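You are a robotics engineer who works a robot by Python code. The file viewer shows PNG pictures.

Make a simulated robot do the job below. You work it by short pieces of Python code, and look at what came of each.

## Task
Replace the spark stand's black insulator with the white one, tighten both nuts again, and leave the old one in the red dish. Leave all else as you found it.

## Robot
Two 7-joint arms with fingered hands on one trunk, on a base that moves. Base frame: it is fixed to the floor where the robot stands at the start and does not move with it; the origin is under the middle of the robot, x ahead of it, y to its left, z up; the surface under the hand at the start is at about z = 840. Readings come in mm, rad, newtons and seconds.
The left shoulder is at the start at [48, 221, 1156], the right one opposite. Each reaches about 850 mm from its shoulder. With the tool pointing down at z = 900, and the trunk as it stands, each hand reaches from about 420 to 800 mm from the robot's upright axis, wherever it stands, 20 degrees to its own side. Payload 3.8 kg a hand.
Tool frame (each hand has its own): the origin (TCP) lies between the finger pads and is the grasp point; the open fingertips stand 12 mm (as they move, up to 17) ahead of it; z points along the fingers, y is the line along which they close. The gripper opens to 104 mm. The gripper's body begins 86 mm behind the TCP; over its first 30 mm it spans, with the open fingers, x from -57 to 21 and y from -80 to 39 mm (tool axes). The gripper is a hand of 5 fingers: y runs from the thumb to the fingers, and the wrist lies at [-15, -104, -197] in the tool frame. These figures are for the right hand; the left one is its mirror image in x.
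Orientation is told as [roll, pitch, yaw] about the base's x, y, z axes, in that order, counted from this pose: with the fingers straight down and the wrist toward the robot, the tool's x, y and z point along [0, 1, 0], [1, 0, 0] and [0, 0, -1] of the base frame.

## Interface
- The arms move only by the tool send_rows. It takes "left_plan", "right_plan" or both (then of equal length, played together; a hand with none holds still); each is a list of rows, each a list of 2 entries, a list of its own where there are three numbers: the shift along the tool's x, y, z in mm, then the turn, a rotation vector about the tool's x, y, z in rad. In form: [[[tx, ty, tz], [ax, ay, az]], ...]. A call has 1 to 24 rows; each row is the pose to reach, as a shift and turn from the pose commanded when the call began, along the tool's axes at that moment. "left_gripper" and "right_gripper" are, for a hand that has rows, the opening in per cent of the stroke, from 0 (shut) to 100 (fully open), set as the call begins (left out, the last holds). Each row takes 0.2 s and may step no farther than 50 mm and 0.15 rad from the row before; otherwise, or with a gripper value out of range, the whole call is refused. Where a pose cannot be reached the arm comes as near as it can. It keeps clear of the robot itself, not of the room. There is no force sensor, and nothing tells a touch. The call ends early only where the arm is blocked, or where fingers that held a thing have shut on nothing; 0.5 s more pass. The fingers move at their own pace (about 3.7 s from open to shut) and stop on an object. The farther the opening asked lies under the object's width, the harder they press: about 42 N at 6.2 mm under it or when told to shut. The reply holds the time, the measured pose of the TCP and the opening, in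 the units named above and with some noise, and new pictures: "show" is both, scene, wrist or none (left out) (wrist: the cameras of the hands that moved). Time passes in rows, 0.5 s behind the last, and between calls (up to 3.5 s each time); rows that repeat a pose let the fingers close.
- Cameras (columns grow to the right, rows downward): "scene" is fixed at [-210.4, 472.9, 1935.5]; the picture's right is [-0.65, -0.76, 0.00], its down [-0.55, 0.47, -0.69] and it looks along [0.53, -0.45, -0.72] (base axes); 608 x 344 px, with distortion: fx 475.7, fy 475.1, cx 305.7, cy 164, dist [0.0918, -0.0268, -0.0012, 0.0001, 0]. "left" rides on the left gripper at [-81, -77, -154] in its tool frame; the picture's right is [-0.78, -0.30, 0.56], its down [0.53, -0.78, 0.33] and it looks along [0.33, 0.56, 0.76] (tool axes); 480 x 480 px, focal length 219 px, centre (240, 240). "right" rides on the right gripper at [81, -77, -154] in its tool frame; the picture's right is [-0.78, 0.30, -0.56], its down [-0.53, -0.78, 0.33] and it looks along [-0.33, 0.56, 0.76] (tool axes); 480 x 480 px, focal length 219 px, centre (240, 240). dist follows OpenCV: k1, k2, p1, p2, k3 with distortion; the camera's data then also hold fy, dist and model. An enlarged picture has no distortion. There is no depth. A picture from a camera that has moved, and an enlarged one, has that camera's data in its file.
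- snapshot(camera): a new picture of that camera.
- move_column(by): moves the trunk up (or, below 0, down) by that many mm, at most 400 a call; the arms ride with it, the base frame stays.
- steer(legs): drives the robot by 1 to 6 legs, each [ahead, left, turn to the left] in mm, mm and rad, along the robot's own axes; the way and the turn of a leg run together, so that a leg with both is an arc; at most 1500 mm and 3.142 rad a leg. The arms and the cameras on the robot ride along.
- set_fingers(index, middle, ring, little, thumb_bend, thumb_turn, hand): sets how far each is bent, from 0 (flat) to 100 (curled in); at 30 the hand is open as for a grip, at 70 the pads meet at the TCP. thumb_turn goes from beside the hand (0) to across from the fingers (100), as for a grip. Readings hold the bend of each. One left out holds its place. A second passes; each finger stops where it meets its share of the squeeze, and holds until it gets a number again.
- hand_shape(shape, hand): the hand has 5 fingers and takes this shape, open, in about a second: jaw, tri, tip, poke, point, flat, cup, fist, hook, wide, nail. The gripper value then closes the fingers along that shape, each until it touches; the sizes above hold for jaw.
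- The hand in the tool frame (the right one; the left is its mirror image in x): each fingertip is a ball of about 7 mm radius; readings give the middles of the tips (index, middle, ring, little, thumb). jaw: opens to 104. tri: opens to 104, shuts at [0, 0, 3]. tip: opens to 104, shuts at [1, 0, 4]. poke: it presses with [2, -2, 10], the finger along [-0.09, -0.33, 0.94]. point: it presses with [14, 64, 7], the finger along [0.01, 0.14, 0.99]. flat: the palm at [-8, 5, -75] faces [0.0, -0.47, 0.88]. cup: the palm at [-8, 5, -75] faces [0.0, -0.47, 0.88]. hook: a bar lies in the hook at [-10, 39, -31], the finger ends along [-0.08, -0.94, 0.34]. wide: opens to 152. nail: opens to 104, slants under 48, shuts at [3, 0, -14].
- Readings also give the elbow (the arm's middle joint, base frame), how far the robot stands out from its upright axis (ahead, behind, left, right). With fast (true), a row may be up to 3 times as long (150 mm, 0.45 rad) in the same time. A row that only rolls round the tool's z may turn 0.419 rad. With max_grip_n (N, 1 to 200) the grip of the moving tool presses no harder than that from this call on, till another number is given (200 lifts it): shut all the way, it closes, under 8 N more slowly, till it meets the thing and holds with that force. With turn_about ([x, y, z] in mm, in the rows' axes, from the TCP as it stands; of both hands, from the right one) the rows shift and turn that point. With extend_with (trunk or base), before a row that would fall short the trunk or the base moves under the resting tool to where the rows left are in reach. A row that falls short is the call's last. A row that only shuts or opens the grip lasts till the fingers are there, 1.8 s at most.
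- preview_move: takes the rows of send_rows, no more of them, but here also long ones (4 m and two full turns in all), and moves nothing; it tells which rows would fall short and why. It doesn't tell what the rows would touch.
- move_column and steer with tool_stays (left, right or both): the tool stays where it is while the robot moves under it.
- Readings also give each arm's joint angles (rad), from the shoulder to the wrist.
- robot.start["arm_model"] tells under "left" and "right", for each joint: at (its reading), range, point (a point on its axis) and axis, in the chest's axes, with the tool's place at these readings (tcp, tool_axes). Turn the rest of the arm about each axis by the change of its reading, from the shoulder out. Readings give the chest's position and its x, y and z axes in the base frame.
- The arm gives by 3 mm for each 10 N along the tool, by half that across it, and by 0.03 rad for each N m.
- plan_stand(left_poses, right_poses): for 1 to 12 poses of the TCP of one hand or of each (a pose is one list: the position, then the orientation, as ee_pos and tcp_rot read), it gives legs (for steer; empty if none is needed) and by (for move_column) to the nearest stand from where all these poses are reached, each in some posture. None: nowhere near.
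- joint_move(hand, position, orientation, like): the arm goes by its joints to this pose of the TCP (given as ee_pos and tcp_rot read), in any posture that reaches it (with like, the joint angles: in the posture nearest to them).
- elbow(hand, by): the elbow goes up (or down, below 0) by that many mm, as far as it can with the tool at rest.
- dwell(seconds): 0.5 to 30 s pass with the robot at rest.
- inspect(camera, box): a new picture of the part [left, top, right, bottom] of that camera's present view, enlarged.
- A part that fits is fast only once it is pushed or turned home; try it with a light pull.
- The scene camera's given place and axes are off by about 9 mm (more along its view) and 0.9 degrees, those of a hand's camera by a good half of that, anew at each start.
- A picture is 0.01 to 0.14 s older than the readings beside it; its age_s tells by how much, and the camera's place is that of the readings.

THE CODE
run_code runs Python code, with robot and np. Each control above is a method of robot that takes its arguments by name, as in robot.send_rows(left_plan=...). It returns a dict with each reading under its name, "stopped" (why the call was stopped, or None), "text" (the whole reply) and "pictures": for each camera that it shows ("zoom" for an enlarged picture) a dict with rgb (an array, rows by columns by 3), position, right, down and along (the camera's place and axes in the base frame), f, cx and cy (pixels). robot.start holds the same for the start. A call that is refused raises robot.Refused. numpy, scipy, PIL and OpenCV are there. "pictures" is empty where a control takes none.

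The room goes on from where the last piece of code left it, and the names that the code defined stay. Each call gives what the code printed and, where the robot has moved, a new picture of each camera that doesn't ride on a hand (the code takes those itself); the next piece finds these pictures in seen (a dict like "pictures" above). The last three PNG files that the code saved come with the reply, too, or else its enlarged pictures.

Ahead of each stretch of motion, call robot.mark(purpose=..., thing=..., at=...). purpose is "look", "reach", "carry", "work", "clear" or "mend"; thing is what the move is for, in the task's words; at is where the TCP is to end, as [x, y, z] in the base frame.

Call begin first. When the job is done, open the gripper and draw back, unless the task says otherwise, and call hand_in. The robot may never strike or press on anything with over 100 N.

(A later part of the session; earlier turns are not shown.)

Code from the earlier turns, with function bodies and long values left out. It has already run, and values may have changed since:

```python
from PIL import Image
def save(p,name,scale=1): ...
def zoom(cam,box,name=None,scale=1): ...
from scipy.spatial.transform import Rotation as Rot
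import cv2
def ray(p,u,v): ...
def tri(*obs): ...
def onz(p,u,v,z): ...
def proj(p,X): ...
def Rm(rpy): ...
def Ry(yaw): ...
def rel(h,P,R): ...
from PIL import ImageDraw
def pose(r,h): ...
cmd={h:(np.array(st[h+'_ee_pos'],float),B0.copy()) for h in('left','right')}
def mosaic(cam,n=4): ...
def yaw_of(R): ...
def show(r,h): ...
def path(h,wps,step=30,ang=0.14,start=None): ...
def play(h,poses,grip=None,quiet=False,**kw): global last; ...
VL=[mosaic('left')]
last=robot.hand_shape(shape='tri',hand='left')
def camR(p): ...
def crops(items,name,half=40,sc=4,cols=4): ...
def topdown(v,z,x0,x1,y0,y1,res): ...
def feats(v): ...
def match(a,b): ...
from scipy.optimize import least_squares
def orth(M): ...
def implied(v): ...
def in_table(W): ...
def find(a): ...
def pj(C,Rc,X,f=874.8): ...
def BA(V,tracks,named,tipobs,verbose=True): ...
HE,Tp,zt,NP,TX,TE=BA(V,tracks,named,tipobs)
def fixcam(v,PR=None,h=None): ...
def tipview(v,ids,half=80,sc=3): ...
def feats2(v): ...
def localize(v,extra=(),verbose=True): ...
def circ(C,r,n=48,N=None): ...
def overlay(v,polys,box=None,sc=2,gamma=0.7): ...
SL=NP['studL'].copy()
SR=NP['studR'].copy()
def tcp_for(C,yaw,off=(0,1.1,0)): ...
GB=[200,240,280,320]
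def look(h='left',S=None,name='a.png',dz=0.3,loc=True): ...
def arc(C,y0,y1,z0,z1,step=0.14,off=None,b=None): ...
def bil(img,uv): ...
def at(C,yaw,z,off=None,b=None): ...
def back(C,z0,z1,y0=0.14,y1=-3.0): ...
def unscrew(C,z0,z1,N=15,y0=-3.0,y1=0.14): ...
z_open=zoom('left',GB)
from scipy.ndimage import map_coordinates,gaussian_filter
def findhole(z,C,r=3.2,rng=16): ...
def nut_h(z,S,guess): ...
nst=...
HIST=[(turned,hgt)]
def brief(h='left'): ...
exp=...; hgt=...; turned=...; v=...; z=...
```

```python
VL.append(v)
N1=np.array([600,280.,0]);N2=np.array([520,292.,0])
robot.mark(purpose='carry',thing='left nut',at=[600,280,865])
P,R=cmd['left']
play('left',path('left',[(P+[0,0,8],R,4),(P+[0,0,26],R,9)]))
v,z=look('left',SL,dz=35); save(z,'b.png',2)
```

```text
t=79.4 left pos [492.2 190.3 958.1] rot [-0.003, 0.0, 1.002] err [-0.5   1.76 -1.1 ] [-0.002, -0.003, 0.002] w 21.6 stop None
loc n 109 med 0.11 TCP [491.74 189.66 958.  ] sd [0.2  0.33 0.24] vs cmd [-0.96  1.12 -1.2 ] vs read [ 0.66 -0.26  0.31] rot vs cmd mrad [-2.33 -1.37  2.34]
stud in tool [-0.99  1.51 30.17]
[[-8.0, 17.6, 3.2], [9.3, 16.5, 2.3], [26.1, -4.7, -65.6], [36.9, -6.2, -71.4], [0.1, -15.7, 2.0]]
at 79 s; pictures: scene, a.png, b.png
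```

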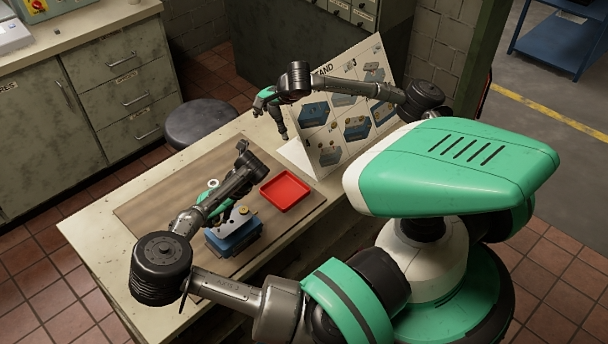

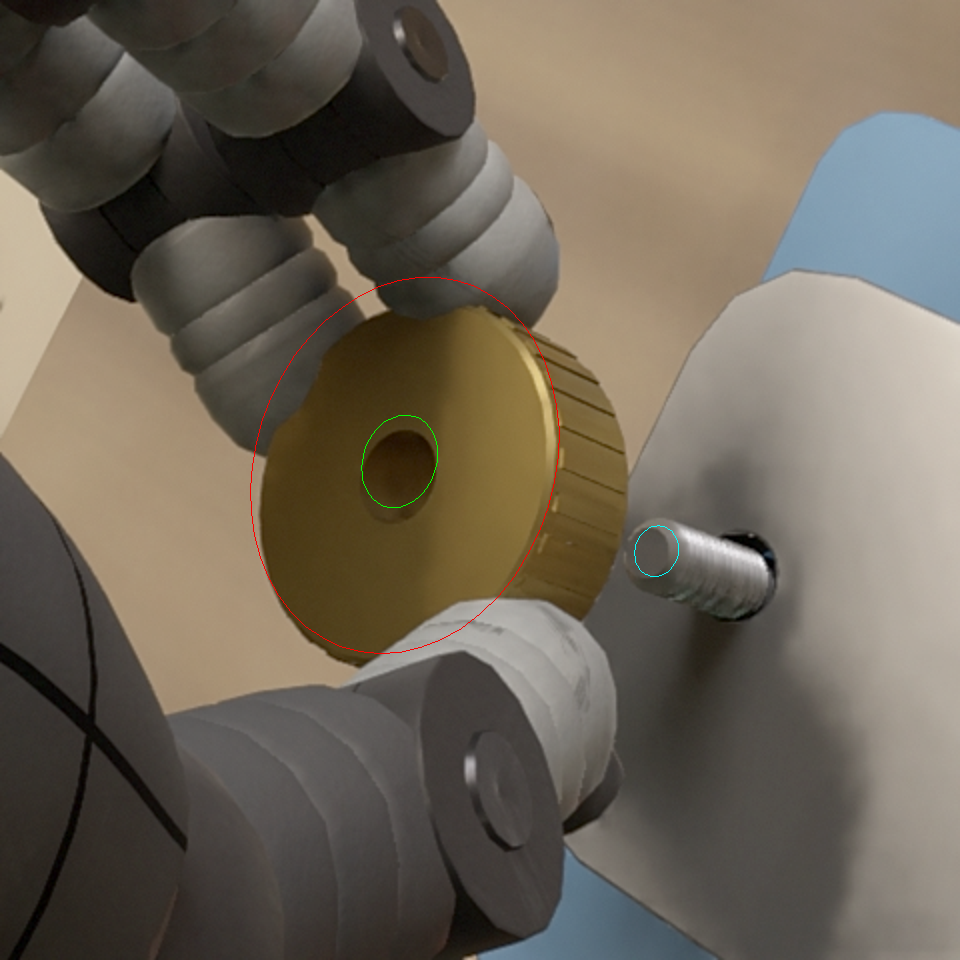

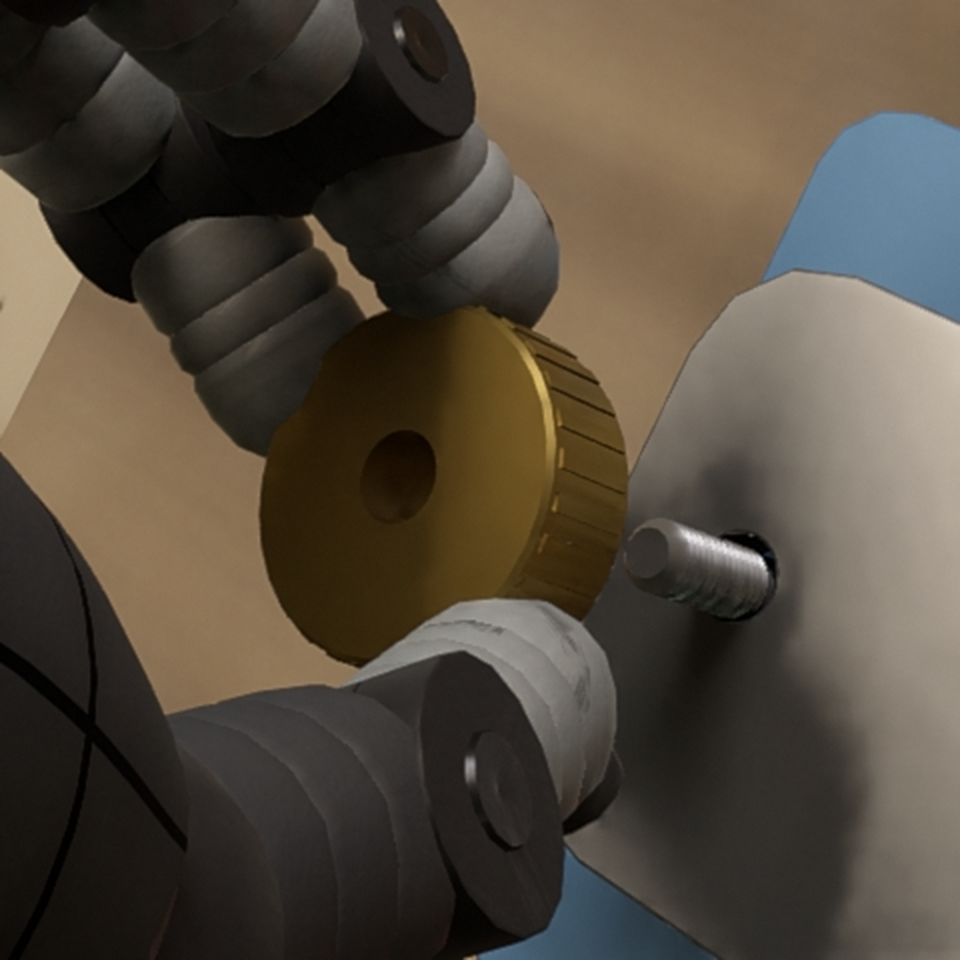

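```python
VL.append(v); z_nut1=z
def toolcam(z,h='left'):
    c,Rc=HE[h]; return {**z,'position':c,'right':Rc[:,0],'down':Rc[:,1],'along':Rc[:,2]}
def ymask(z):
    a=cv2.GaussianBlur(z['rgb'],(0,0),0.8).astype(float)
    return ((a[...,0]-a[...,2])/(a[...,0]+2)>0.62).astype(np.uint8)
def cylpts(x,r,h0,h1,sg=1):
    Rr=Rot.from_rotvec([x[3],x[4],0]); n=Rr.apply([0,0,sg])
    return circ(x[:3]+n*h0,r,72,x[3:5]),circ(x[:3]+n*h1,r,72,x[3:5])
def fitnut(zc,C0,sg=1,fixz=None,flat=False,name=None,rr=13.0,h1=9.6):
    uv,s=findhole(zc,np.array(C0,float),rng=26)
    m=ymask(zc); cs,_=cv2.findContours(m,cv2.RETR_EXTERNAL,cv2.CHAIN_APPROX_NONE)
    c=max(cs,key=lambda c:cv2.pointPolygonTest(c,tuple(map(float,uv)),True))[:,0,:][::3].astype(float)+.5
    c=c+0.5*(c-uv)/np.linalg.norm(c-uv,axis=1)[:,None]
    def dist(x):
        hull=cv2.convexHull(proj(zc,np.vstack(cylpts(x,rr,.5,h1,sg))).astype(np.float32))
        return np.array([cv2.pointPolygonTest(hull,tuple(p),True) for p in c])
    def res(x): return np.r_[dist(x),np.tile(proj(zc,x[:3])-uv,15),[(x[2]-fixz)*5]*30 if fixz is not None else [],np.tile(x[3:5]*100,30) if flat else []]
    x=np.r_[onz(zc,*uv,C0[2]),0,0]
    def jac(x):
        st_=[.05,.05,.05,.004,.004];return np.stack([(res(x+np.eye(5)[i]*st_[i])-res(x-np.eye(5)[i]*st_[i]))/(2*st_[i]) for i in range(5)],1)
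    for fs in(3,1.5,.8): x=least_squares(res,x,jac,loss='cauchy',f_scale=fs).x
    d=dist(x); print('nut top',x[:3],'tilt deg',np.rad2deg(x[3:5]),'inl',(abs(d)<1.2).mean().round(2),'hole',round(s,2),uv)
    if name:
        im=overlay(zc,list(cylpts(x,rr,.5,h1,sg))+[circ(x[:3],3.2,48,x[3:5])]); dr=ImageDraw.Draw(im)
        for p in c: dr.point(tuple(p*2),fill=(255,255,255))
        im.save(name)
    return x
x=fitnut(toolcam(z),[0,1,-3],name='a.png')
x0=fitnut(toolcam(z_open),[0,1,-3],name='b.png')
```

```text
nut top [2.41 3.29 0.43] tilt deg [ 2.4  -0.47] inl 0.48 hole 0.38 [198.97 238.46]
nut top [2.23 3.85 0.38] tilt deg [-0.06 -0.95] inl 0.53 hole 0.47 [198.57 234.66]
at 79 s; pictures: a.png, b.png
```

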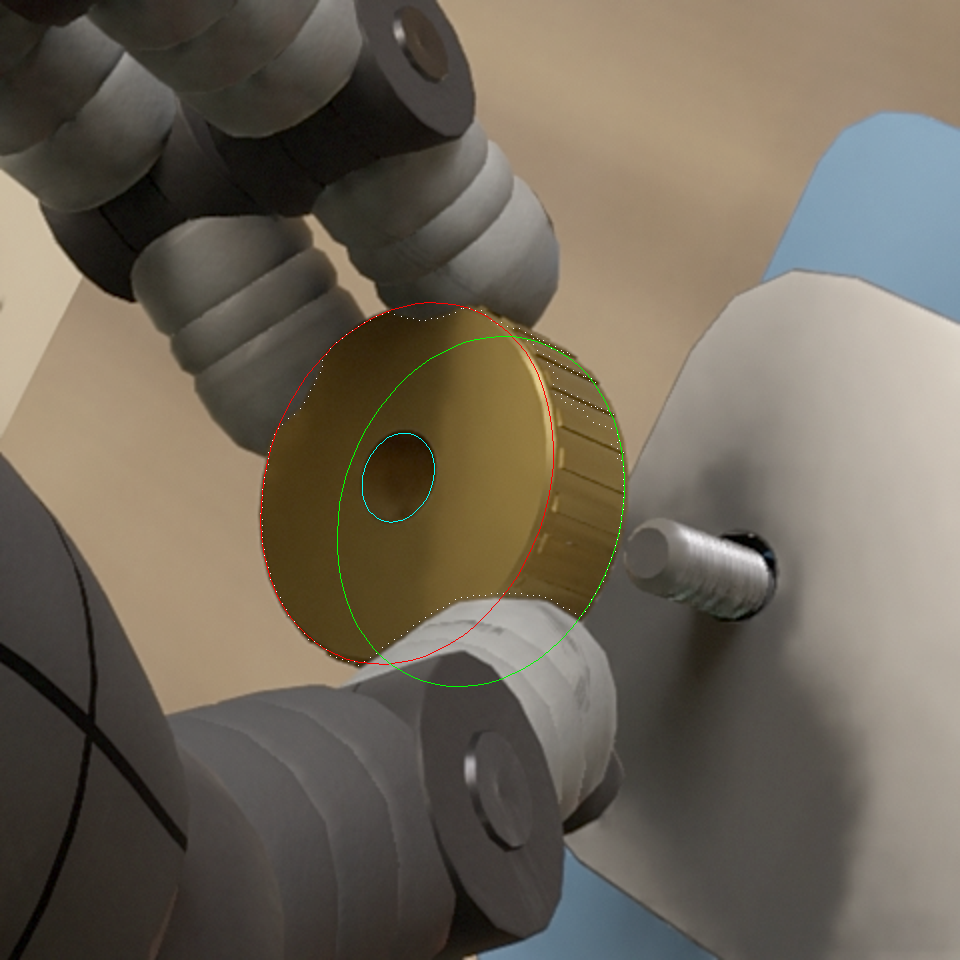

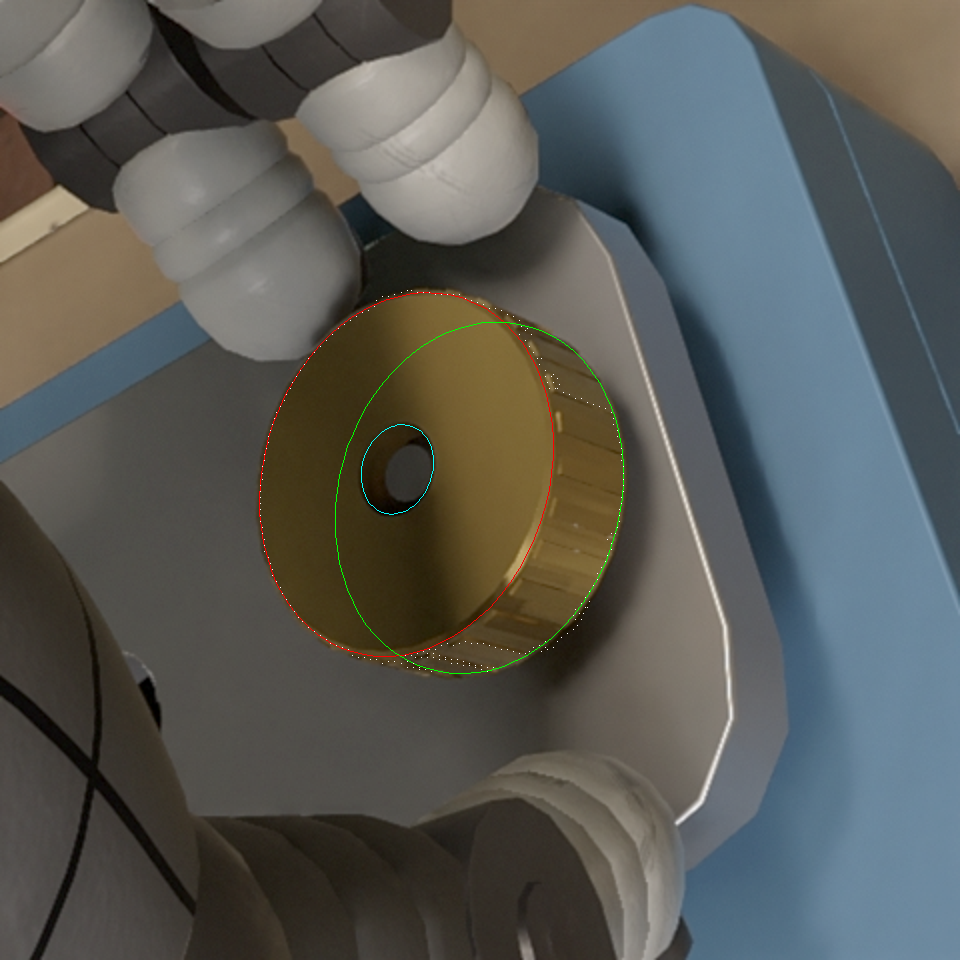

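```python
play('left',path('left',[([560,250,955],Ry(-0.25)),([598,279,900],Ry(-1.0)),([600,280,875],Ry(-1.0),13),([600,280,865.3],Ry(-1.0),3.5)]))
v,z=look('left',np.array([600.8,278.6,867.6])); x=fitnut(toolcam(z),[0,1,-3],rr=12.8)
zoom('scene',[120,190,260,270],'b.png',2);
```

```text
t=83.9 left pos [600.3 280.8 865.2] rot [0.002, -0.003, -1.0] err [ 0.3  0.8 -0.1] [-0.001, -0.003, 0.0] w 21.6 stop None
loc n 94 med 0.1 TCP [600.07 280.82 866.29] sd [0.02 0.03 0.07] vs cmd [0.07 0.82 0.99] vs read [ 0.05 -0.02  0.98] rot vs cmd mrad [ 0.53 -2.99 -0.03]
stud in tool [-0.58  2.27 -1.31]
[[-8.5, 16.0, 3.3], [9.3, 16.5, 2.3], [26.1, -4.7, -65.6], [36.9, -6.2, -71.4], [1.9, -16.4, 1.9]]
nut top [326.64 309.33 566.9 ] tilt deg [ 192.64 -462.03] inl 0.39 hole 0.6 [194.17 239.86]
at 84 s; pictures: scene, a.png, b.png
```

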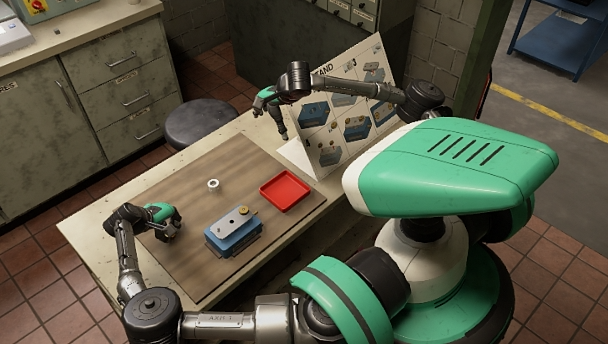

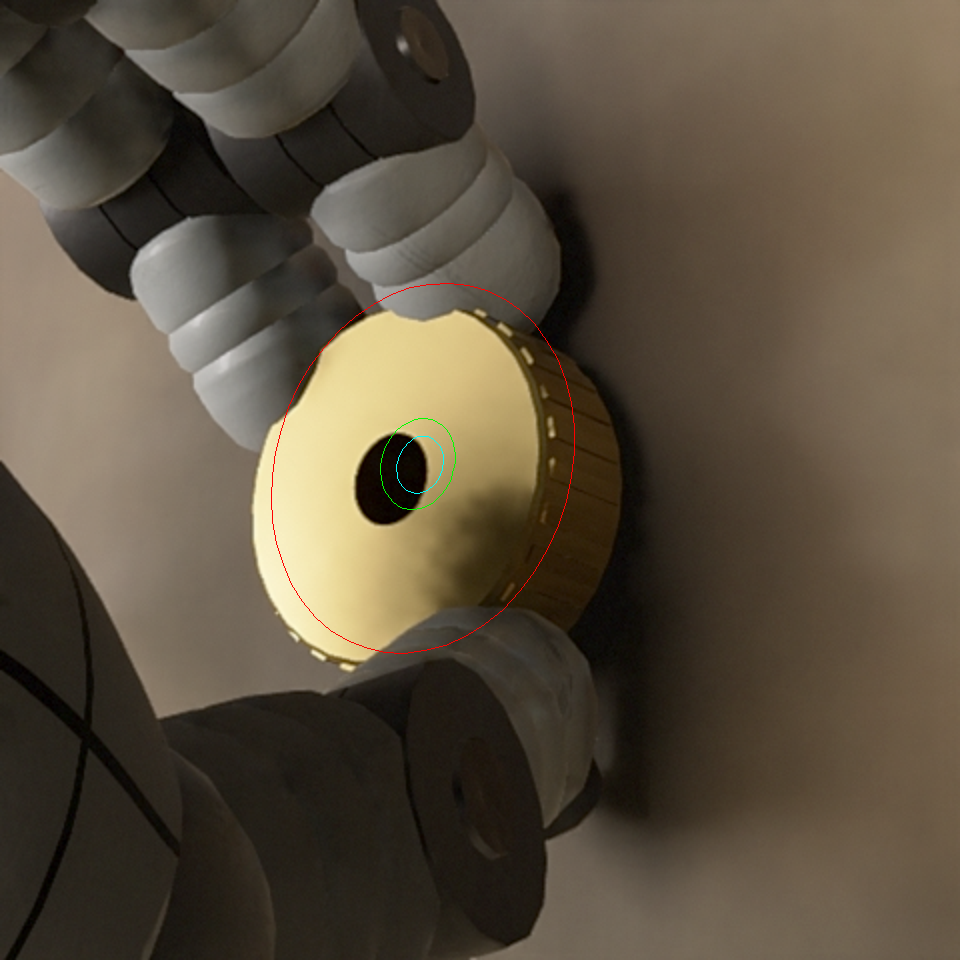

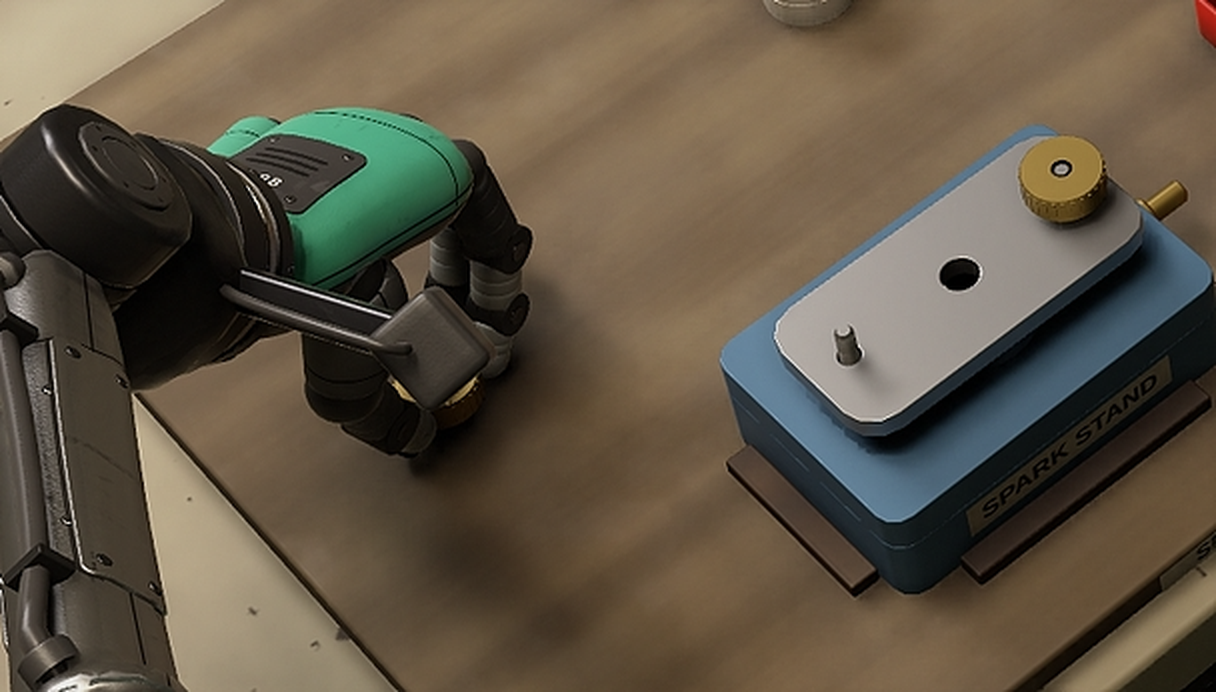

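```python
VL.append(v)
robot.mark(purpose='clear',thing='left nut',at=[600,280,895])
P,R=cmd['left']
play('left',[(P,R)]*3+path('left',[(P+[0,0,30],R,10)]),grip=37)
v1,z1=brief(); VL.append(v1); save(z1,'b.png',2)
robot.mark(purpose='reach',thing='right nut',at=[499,107,927])
bias=np.array([0,0.5,0.1])
play('left',path('left',[([575,235,960],Ry(-1.7)),(*at(SR,-3.0,955),),(*at(SR,-3.0,942),7)]))
v,z=look('left',SR); VL.append(v); save(v,'c.png',.5)
```

```text
t=86.3 left pos [600.  282.  895.5] rot [0.002, -0.003, -1.0] err [0.  2.  0.2] [-0.001, -0.003, 0.0] w 38.8 stop None
   TCP [599.88 280.41 896.23] vs cmd [-0.12  0.41  0.93]
t=90.2 left pos [500.1 105.9 942.1] rot [-0.001, 0.002, -3.002] err [-1.15 -0.59  0.2 ] [0.001, -0.002, -0.002] w 38.8 stop None
numpy/_core/fromnumeric.py:3860: RuntimeWarning: Mean of empty slice.
  return _methods._mean(a, axis=axis, dtype=dtype,
numpy/_core/_methods.py:144: RuntimeWarning: invalid value encountered in scalar divide
  ret = ret.dtype.type(ret / rcount)
loc n 0 med nan TCP [499.48 106.05 941.7 ] sd [1.5 1.5 1.5] vs cmd [-1.76 -0.44 -0.2 ] vs read [0. 0. 0.] rot vs cmd mrad [-0.18 -3.27 -3.07]
stud in tool [-0.69  0.07 13.99]
[[-8.2, 25.9, 3.5], [9.0, 25.9, 4.4], [24.4, -6.7, -56.3], [37.1, -8.9, -62.2], [0.0, -27.7, 3.0]]
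at 90 s; pictures: scene, b.png, a.png, c.png
```

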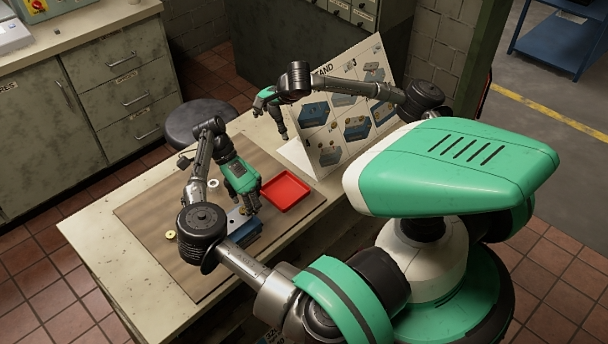

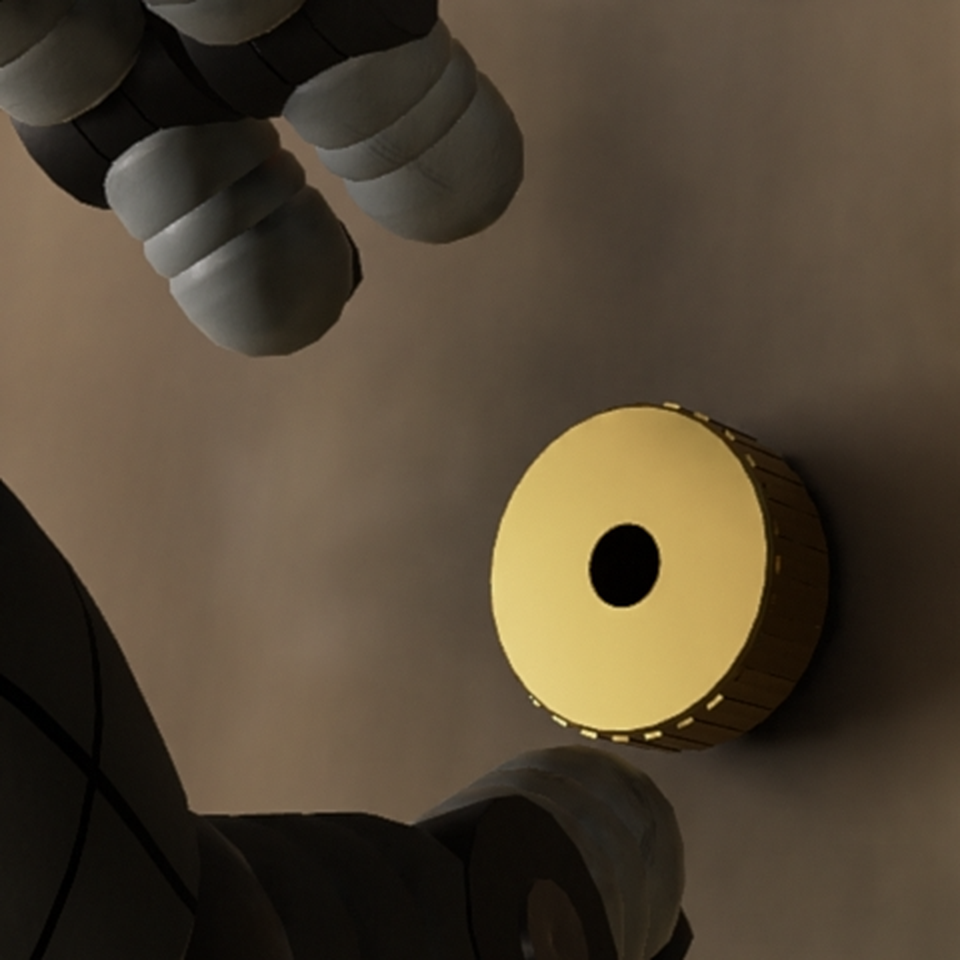

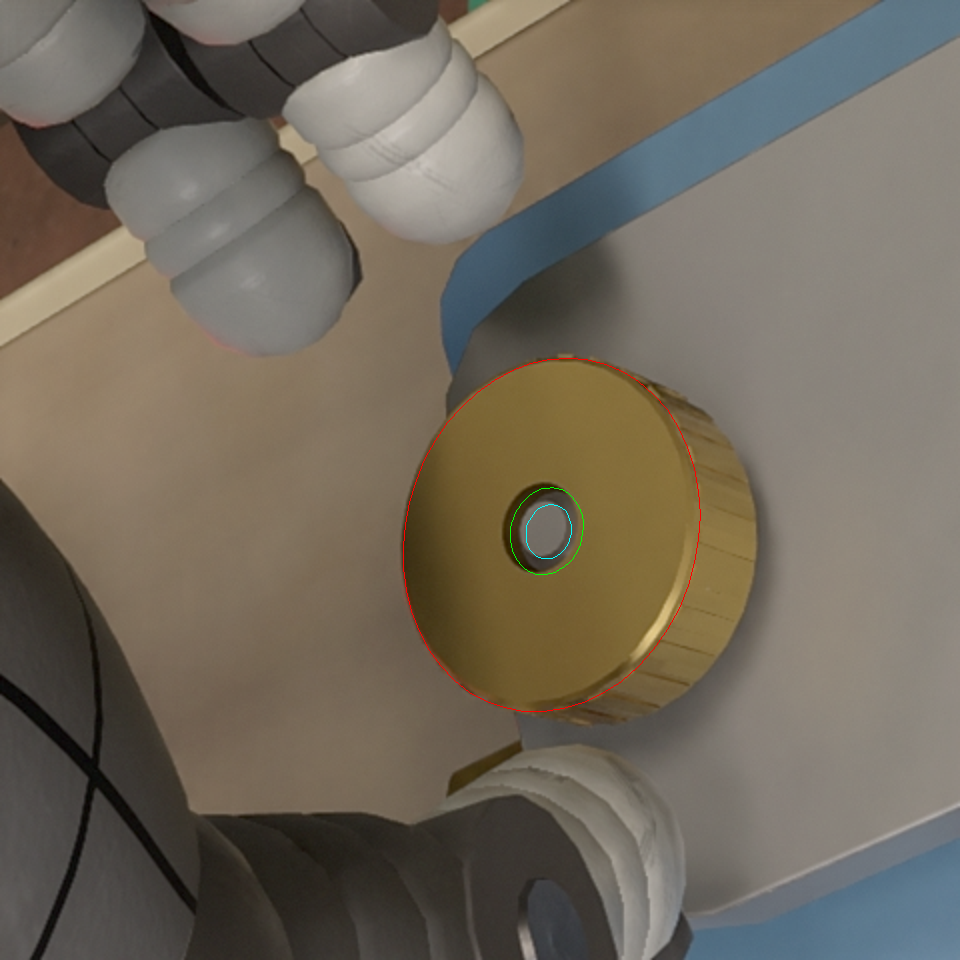

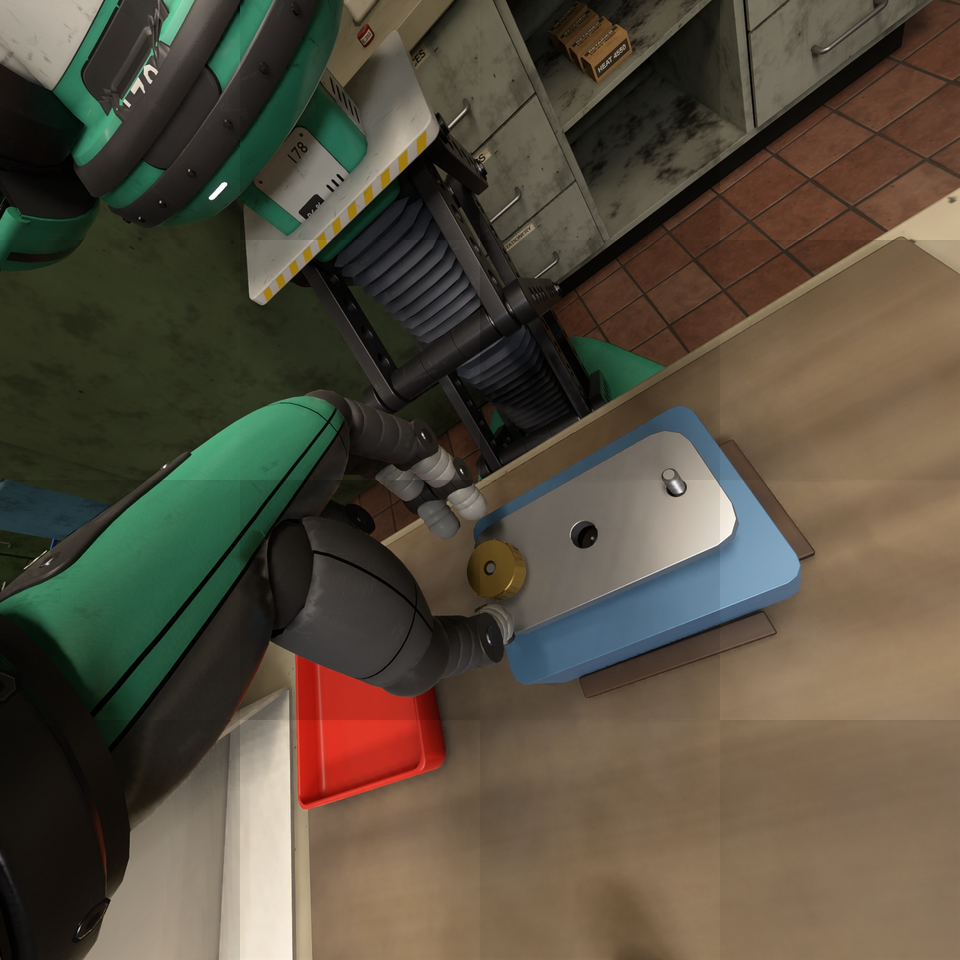

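```python
bias=np.array([-0.5,0.2,0.0]); OFF=np.array([0,1.7,0])
rows=[rel('left',*at(SR,y,926.5)) for y in np.linspace(-3.1,0.3,12)]
print(robot.preview_move(left_plan=rows)['text'][:200])
play('left',path('left',[(*at(SR,-3.1,926.4),5.5)]))
robot.mark(purpose='work',thing='right nut',at=[499,107,933])
unscrew(SR,926.4,927.0,N=30,y0=-3.1,y1=0.3); turned=3.4
v,z=brief(); hgt=nut_h(z,SR,1); VL.append(v)
overlay(z,[circ(SR+[0,0,hgt],13),circ(SR+[0,0,hgt],3.2),circ(SR,2)]).save('a.png'); save(v,'b.png',.5)
```

```text
left hand would fall short: row 12 (row 12: joint 6, 7 at its end (1 is at the shoulder); short by 2.0 mm and 2.042 rad; another posture of the arm reaches the last pose; with extend_with the robot lo
t=91.2 left pos [502.6 106.4 926.3] rot [-0.001, 0.002, -3.102] err [ 1.03 -0.19 -0.1 ] [0.001, -0.002, -0.002] w 38.8 stop None
t=96.6 left pos [496.1 107.9 926.2] rot [-0.005, -0.003, 0.303] err [-2.14  1.88 -0.8 ] [-0.004, -0.004, 0.003] w 18.6 stop None
   TCP [496.57 108.25 926.53] vs cmd [-1.67  2.24 -0.47]
nut top over stud 1.38  off-axis 1.10 mm score 0.53 px [211.73 232.26]
at 97 s; pictures: scene, a.png, b.png
```

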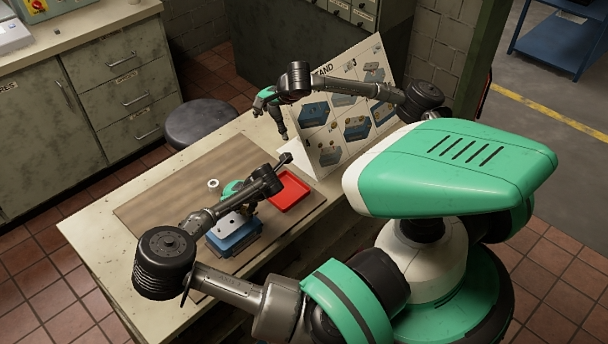

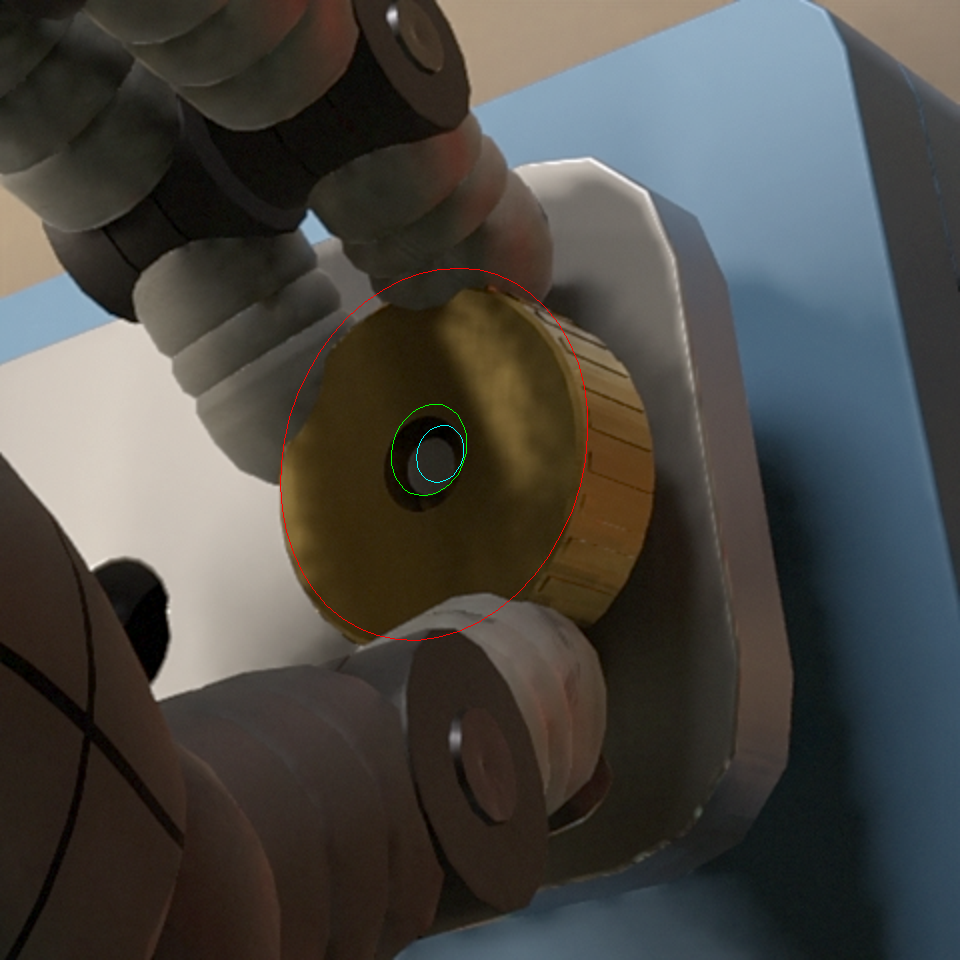

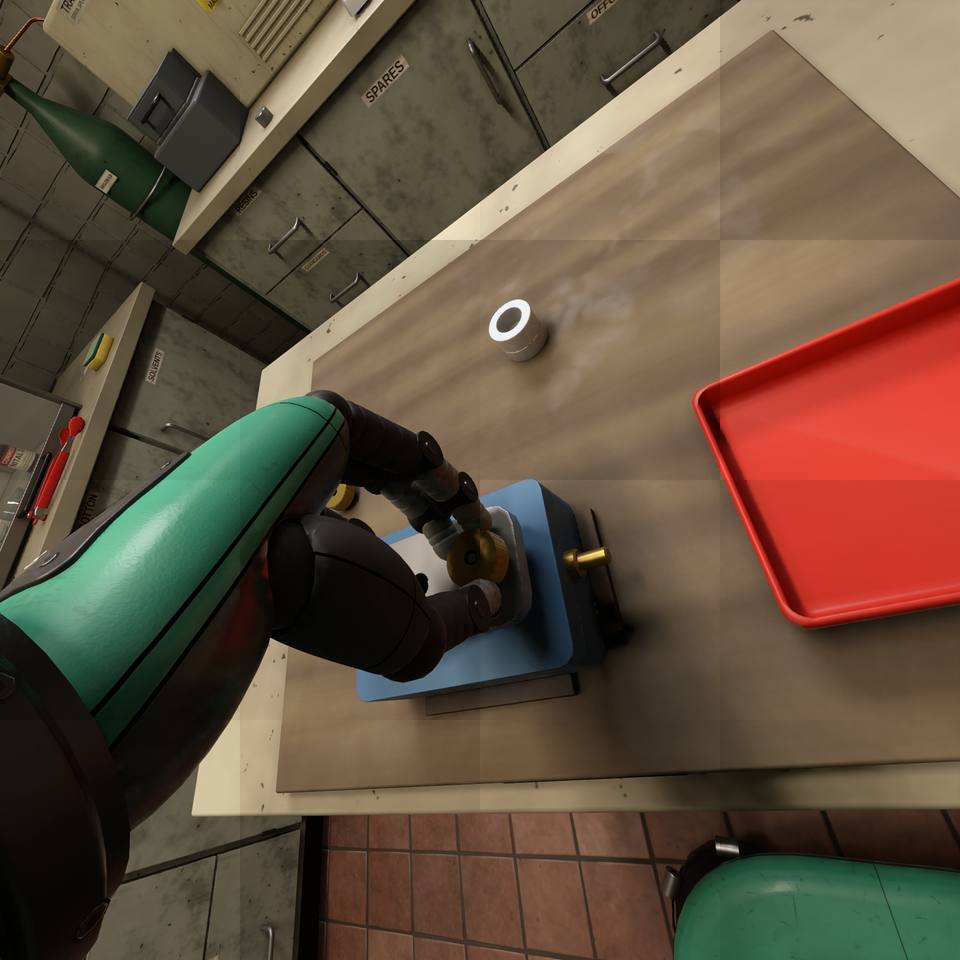

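```python
BY={'y':[-3.2,0.3],'b':np.array([[0.0,0.2,0],[-1.4,1.6,0]])}
def byaw(y): return np.array([np.interp(y,BY['y'],BY['b'][:,k]) for k in range(3)])
def at(C,yaw,z,off=None,b=None):
    P,R=tcp_for([C[0],C[1],z],yaw,OFF if off is None else off); return (P-(byaw(yaw) if b is None else b),R)
def arc(C,y0,y1,z0,z1,step=0.14,off=None,b=None):
    n=int(np.ceil(abs(y1-y0)/step-1e-6))
    return [at(C,y0+(y1-y0)*i/n,z0+(z1-z0)*i/n,off,b) for i in range(1,n+1)]
y_now=0.3
for k in range(2):
    exp=0.4+turned/6.283
    back(SR,926.2+exp,926.0+exp,y0=y_now,y1=-3.15)
    unscrew(SR,926.0+exp,926.9+exp,y0=-3.15,y1=0.25); turned+=3.4; y_now=0.25
    v,z=brief(); hgt=nut_h(z,SR,exp+.6); print('turns',turned/6.283,'expected',exp+.54,last['left_joint angles'])
overlay(z,[circ(SR+[0,0,hgt],13),circ(SR+[0,0,hgt],3.2),circ(SR,2)]).save('a.png');zoom('scene',[190,200,280,260],'c.png',2);
```

```text
t=99.8 left pos [500.6 107.8 927.2] rot [0.004, -0.004, 3.137] err [-0.49  1.31  0.26] [-0.004, 0.004, 0.004] w 36.9 stop None
t=105.4 left pos [499.6 105.7 927.2] rot [-0.002, 0.003, 0.249] err [ 0.5   0.98 -0.64] [-0.003, 0.002, -0.001] w 19.7 stop None
   TCP [499.13 105.46 927.39] vs cmd [ 0.03  0.74 -0.45]
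nut top over stud 2.42  off-axis 0.83 mm score 0.48 px [199.88 241.58]
turns 1.0822855323889862 expected 1.4811427661944931 [2.079, 0.679, -2.063, 2.065, 1.042, -1.271, 1.763]
t=109.6 left pos [501.5 106.8 927.6] rot [0.004, 0.0, 3.13] err [0.41 0.31 0.12] [-0.004, 0.0, -0.003] w 37.5 stop None
t=115.0 left pos [500.5 106.6 927. ] rot [-0.008, 0.002, 0.249] err [ 1.4   1.88 -1.38] [-0.008, -0.0, -0.001] w 20.1 stop None
   TCP [499.67 105.6  927.97] vs cmd [ 0.57  0.88 -0.41]
nut top over stud 2.86  off-axis 0.91 mm score 0.46 px [201.86 244.73]
turns 1.623428298583479 expected 2.0222855323889863 [2.079, 0.686, -2.058, 2.07, 1.04, -1.269, 1.761]
at 115 s; pictures: scene, a.png, c.png
```

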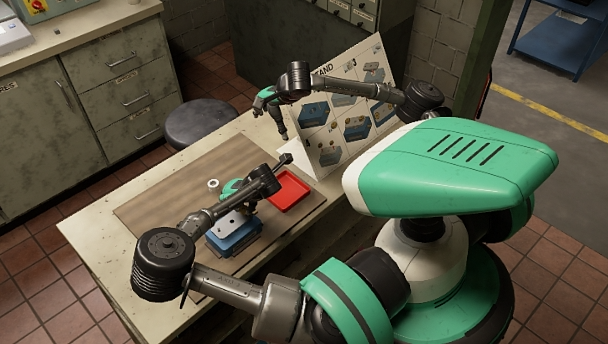

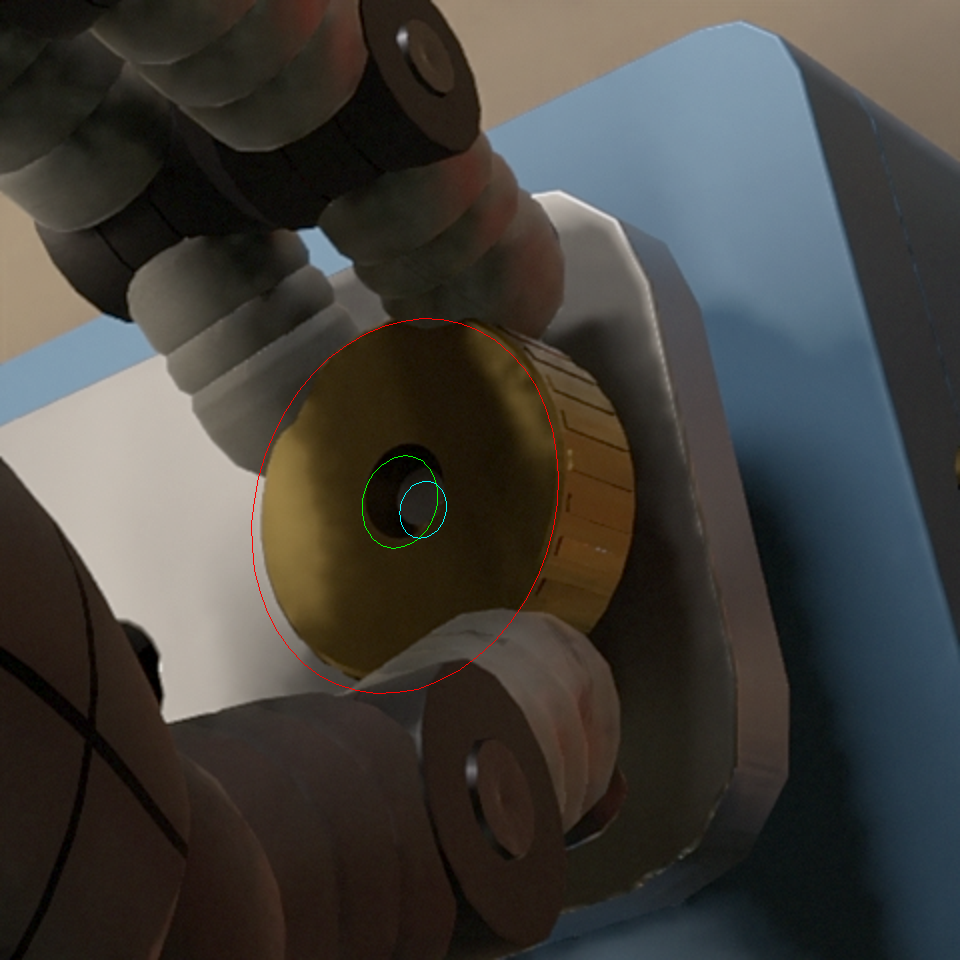

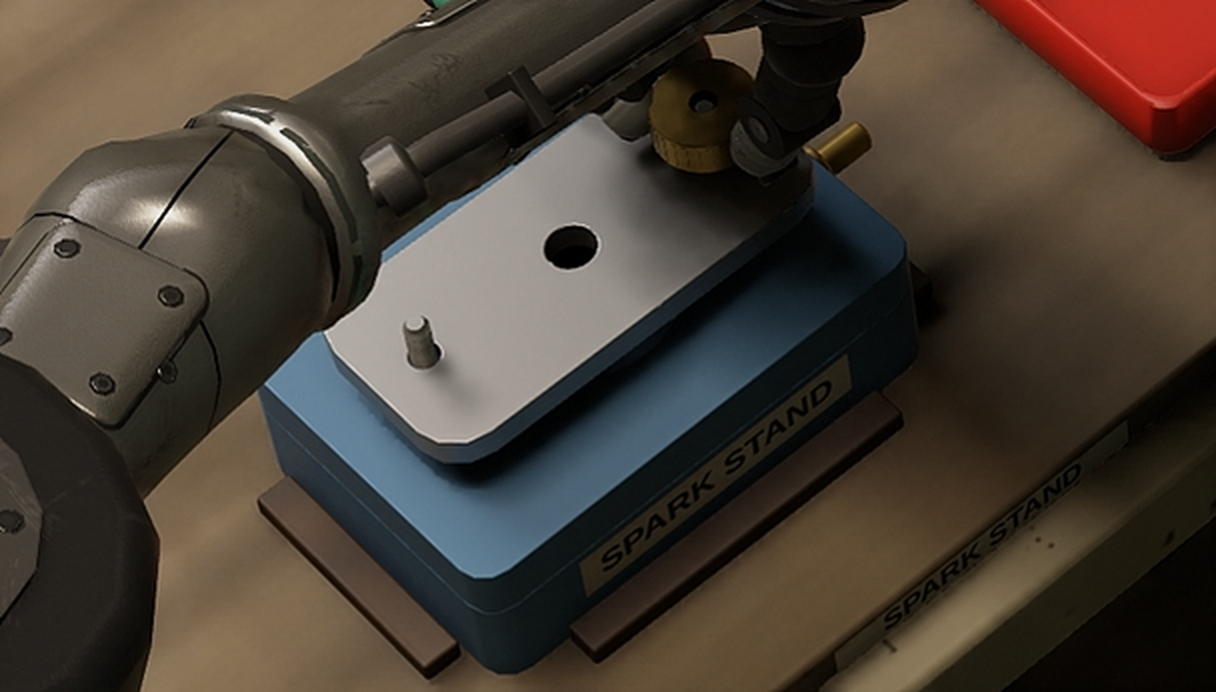

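```python
BY['b']=np.array([[0.0,0.4,0],[-0.5,0.8,0]])
for k in range(5):
    exp=0.4+turned/6.283
    lead=0 if turned<20 else 2.0
    back(SR,926.3+exp,926.0+exp,y0=y_now,y1=-3.15)
    unscrew(SR,926.0+exp,926.9+exp+lead,y0=-3.15,y1=0.25); turned+=3.4
    v,z=brief(); hgt=nut_h(z,SR,exp+1.2+lead/2); print('turns',turned/6.283,'expected',exp+.54)
    if hgt-exp-.54>2.2 or hgt-exp<-0.7: break
overlay(z,[circ(SR+[0,0,hgt],13),circ(SR+[0,0,hgt],3.2),circ(SR,2)]).save('a.png');zoom('scene',[190,200,280,260],'c.png',2);
```

```text
t=118.3 left pos [499.2 106.9 927.8] rot [0.007, -0.001, 3.13] err [-1.87  0.6  -0.22] [-0.007, 0.001, -0.003] w 37.6 stop None
t=123.7 left pos [499.1 107.  928.6] rot [-0.003, -0.004, 0.25] err [ 0.89  1.49 -0.32] [-0.002, -0.005, -0.0] w 20.6 stop None
   TCP [499.21 106.67 929.16] vs cmd [1.   1.16 0.23]
nut top over stud 3.34  off-axis 0.66 mm score 0.49 px [210.17 242.28]
turns 2.1645710647779723 expected 2.563428298583479
t=127.8 left pos [499.6 105.9 927.9] rot [0.003, 0.001, 3.132] err [-1.47 -0.4  -0.66] [-0.003, -0.001, -0.001] w 39.7 stop None
t=132.8 left pos [498.2 106.3 927.9] rot [-0.006, -0.002, 0.251] err [-0.01  0.79 -1.56] [-0.005, -0.003, 0.001] w 19.9 stop None
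   TCP [498.75 106.18 928.89] vs cmd [ 0.53  0.67 -0.58]
nut top over stud 3.84  off-axis 0.58 mm score 0.53 px [203.61 239.39]
turns 2.7057138309724653 expected 3.1045710647779723
t=137.0 left pos [500.2 106.8 927.7] rot [0.004, -0.007, 3.133] err [-0.87  0.5  -1.41] [-0.004, 0.007, -0.0] w 37.2 stop None
t=142.2 left pos [498.9 106.8 929.6] rot [-0.002, -0.006, 0.244] err [ 0.69  1.29 -0.41] [-0.0, -0.006, -0.006] w 21.7 stop None
   TCP [498.54 106.43 929.24] vs cmd [ 0.33  0.92 -0.76]
nut top over stud 4.32  off-axis 0.62 mm score 0.55 px [204.54 236.97]
turns 3.246856597166958 expected 3.6457138309724653
t=146.3 left pos [502.2 107.9 930.1] rot [0.008, -0.005, 3.135] err [1.13 1.6  0.45] [-0.008, 0.005, 0.002] w 37.4 stop None
t=151.8 left pos [497.7 106.4 930.4] rot [-0.002, -0.004, 0.251] err [-0.51  0.89 -2.15] [-0.001, -0.004, 0.001] w 19.0 stop None
   TCP [498.3  106.93 930.92] vs cmd [ 0.09  1.42 -1.63]
nut top over stud 4.98  off-axis 0.42 mm score 0.53 px [211.06 237.26]
turns 3.787999363361451 expected 4.186856597166958
t=155.0 left pos [499.6 106.9 929.2] rot [0.004, 0.0, 3.132] err [-1.47  0.6  -0.99] [-0.004, 0.0, -0.001] w 38.0 stop None
t=160.4 left pos [498.3 106.  931.5] rot [-0.007, -0.005, 0.257] err [ 0.09  0.49 -1.59] [-0.006, -0.007, 0.007] w 20.6 stop None
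   TCP [499.07 106.18 932.66] vs cmd [ 0.85  0.67 -0.43]
nut top over stud 9.22  off-axis 0.70 mm score 0.60 px [194.2  247.77]
turns 4.329142129555944 expected 4.727999363361451
at 160 s; pictures: scene, a.png, c.png
```

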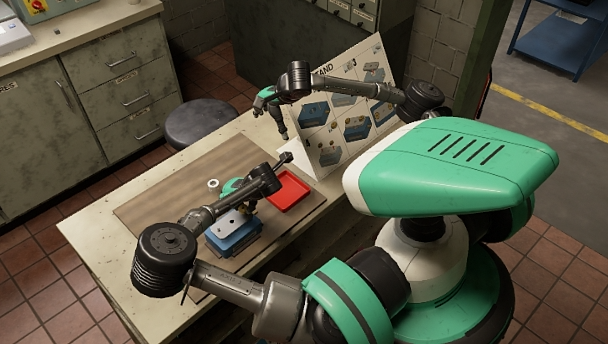

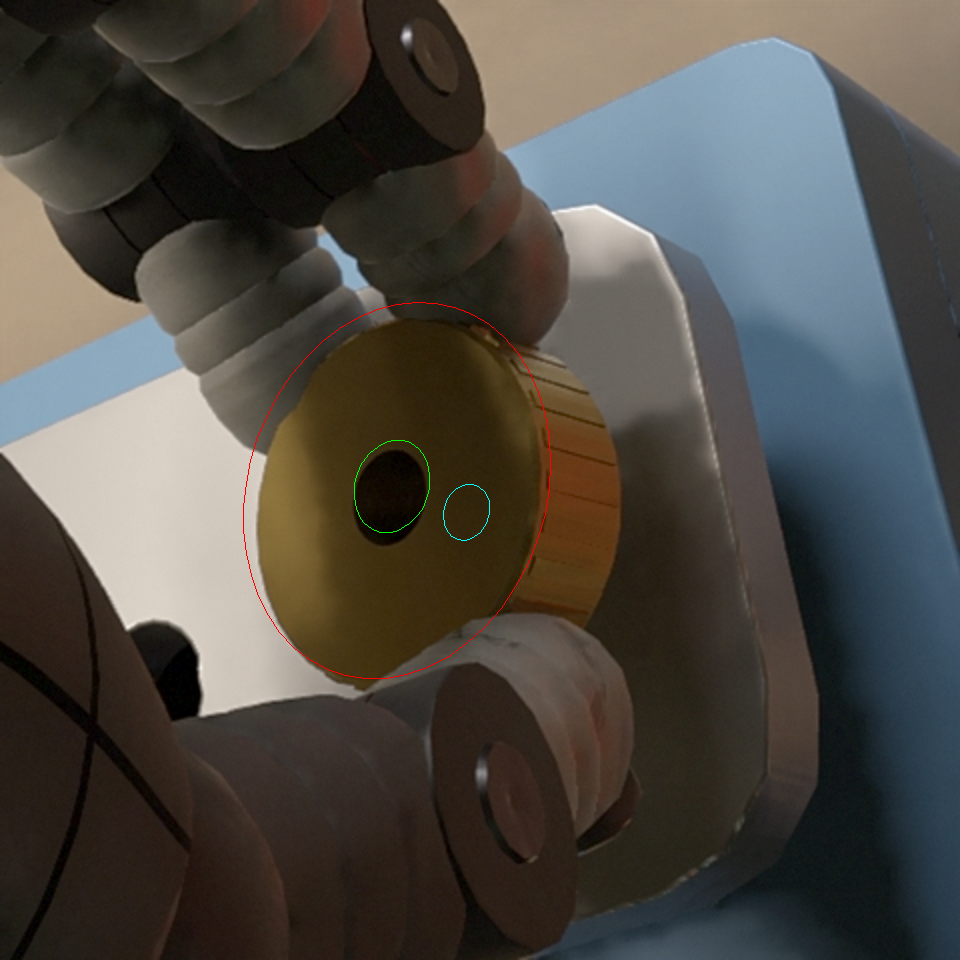

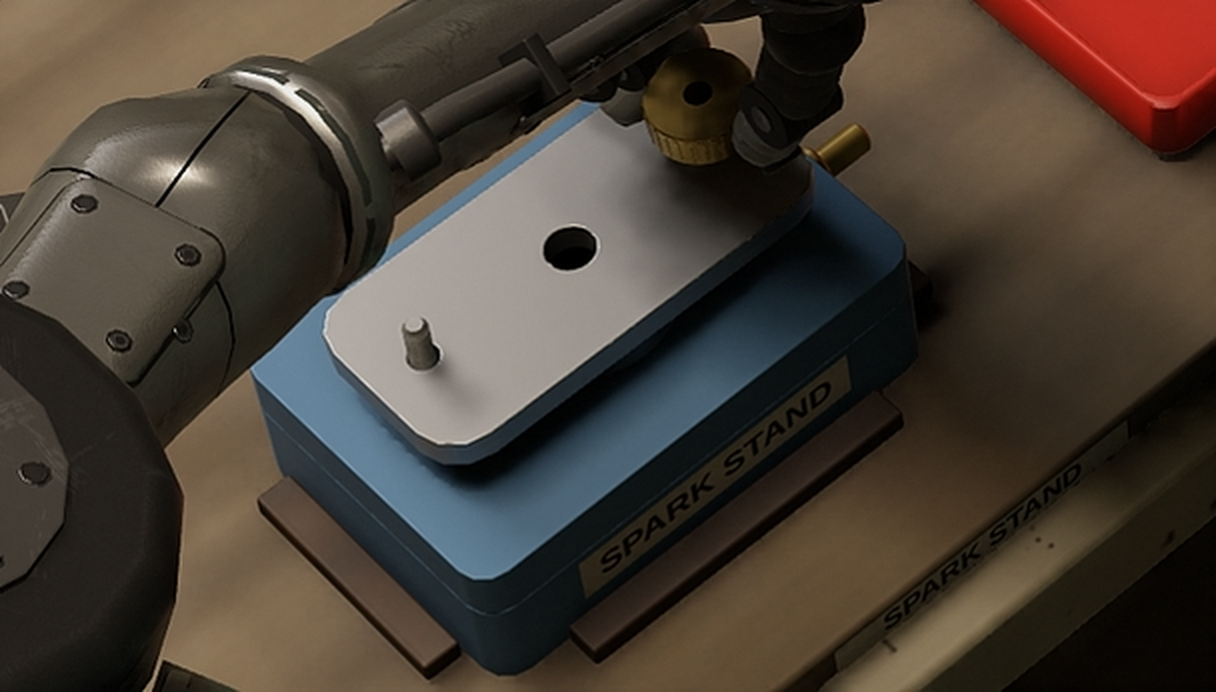

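```python
robot.mark(purpose='carry',thing='right nut',at=[520,292,865])
P,R=cmd['left']
play('left',path('left',[(P+[0,0,8],R,4),(P+[0,0,26],R,9),([508,215,962],Ry(-0.5))]))
v,z=brief(); VL.append(v); x=fitnut(toolcam(z),[0,1,-3],rr=12.8,name='a.png'); save(v,'b.png',.5); print(last['left_fingertips'])
```

```text
t=162.9 left pos [507.8 214.3 960.8] rot [-0.002, 0.001, -0.5] err [-0.2 -0.7 -1.2] [-0.001, 0.002, 0.0] w 20.9 stop None
   TCP [508.93 215.49 961.48] vs cmd [ 0.93  0.49 -0.52]
nut top [319.29 292.38 541.92] tilt deg [ 599.02 -329.73] inl 0.41 hole 0.6 [187.57 249.46]
[[-8.7, 14.8, 4.0], [9.1, 17.3, 3.5], [25.3, -3.9, -65.3], [36.2, -5.8, -69.9], [-0.8, -16.7, 1.8]]
at 163 s; pictures: scene, a.png, b.png
```

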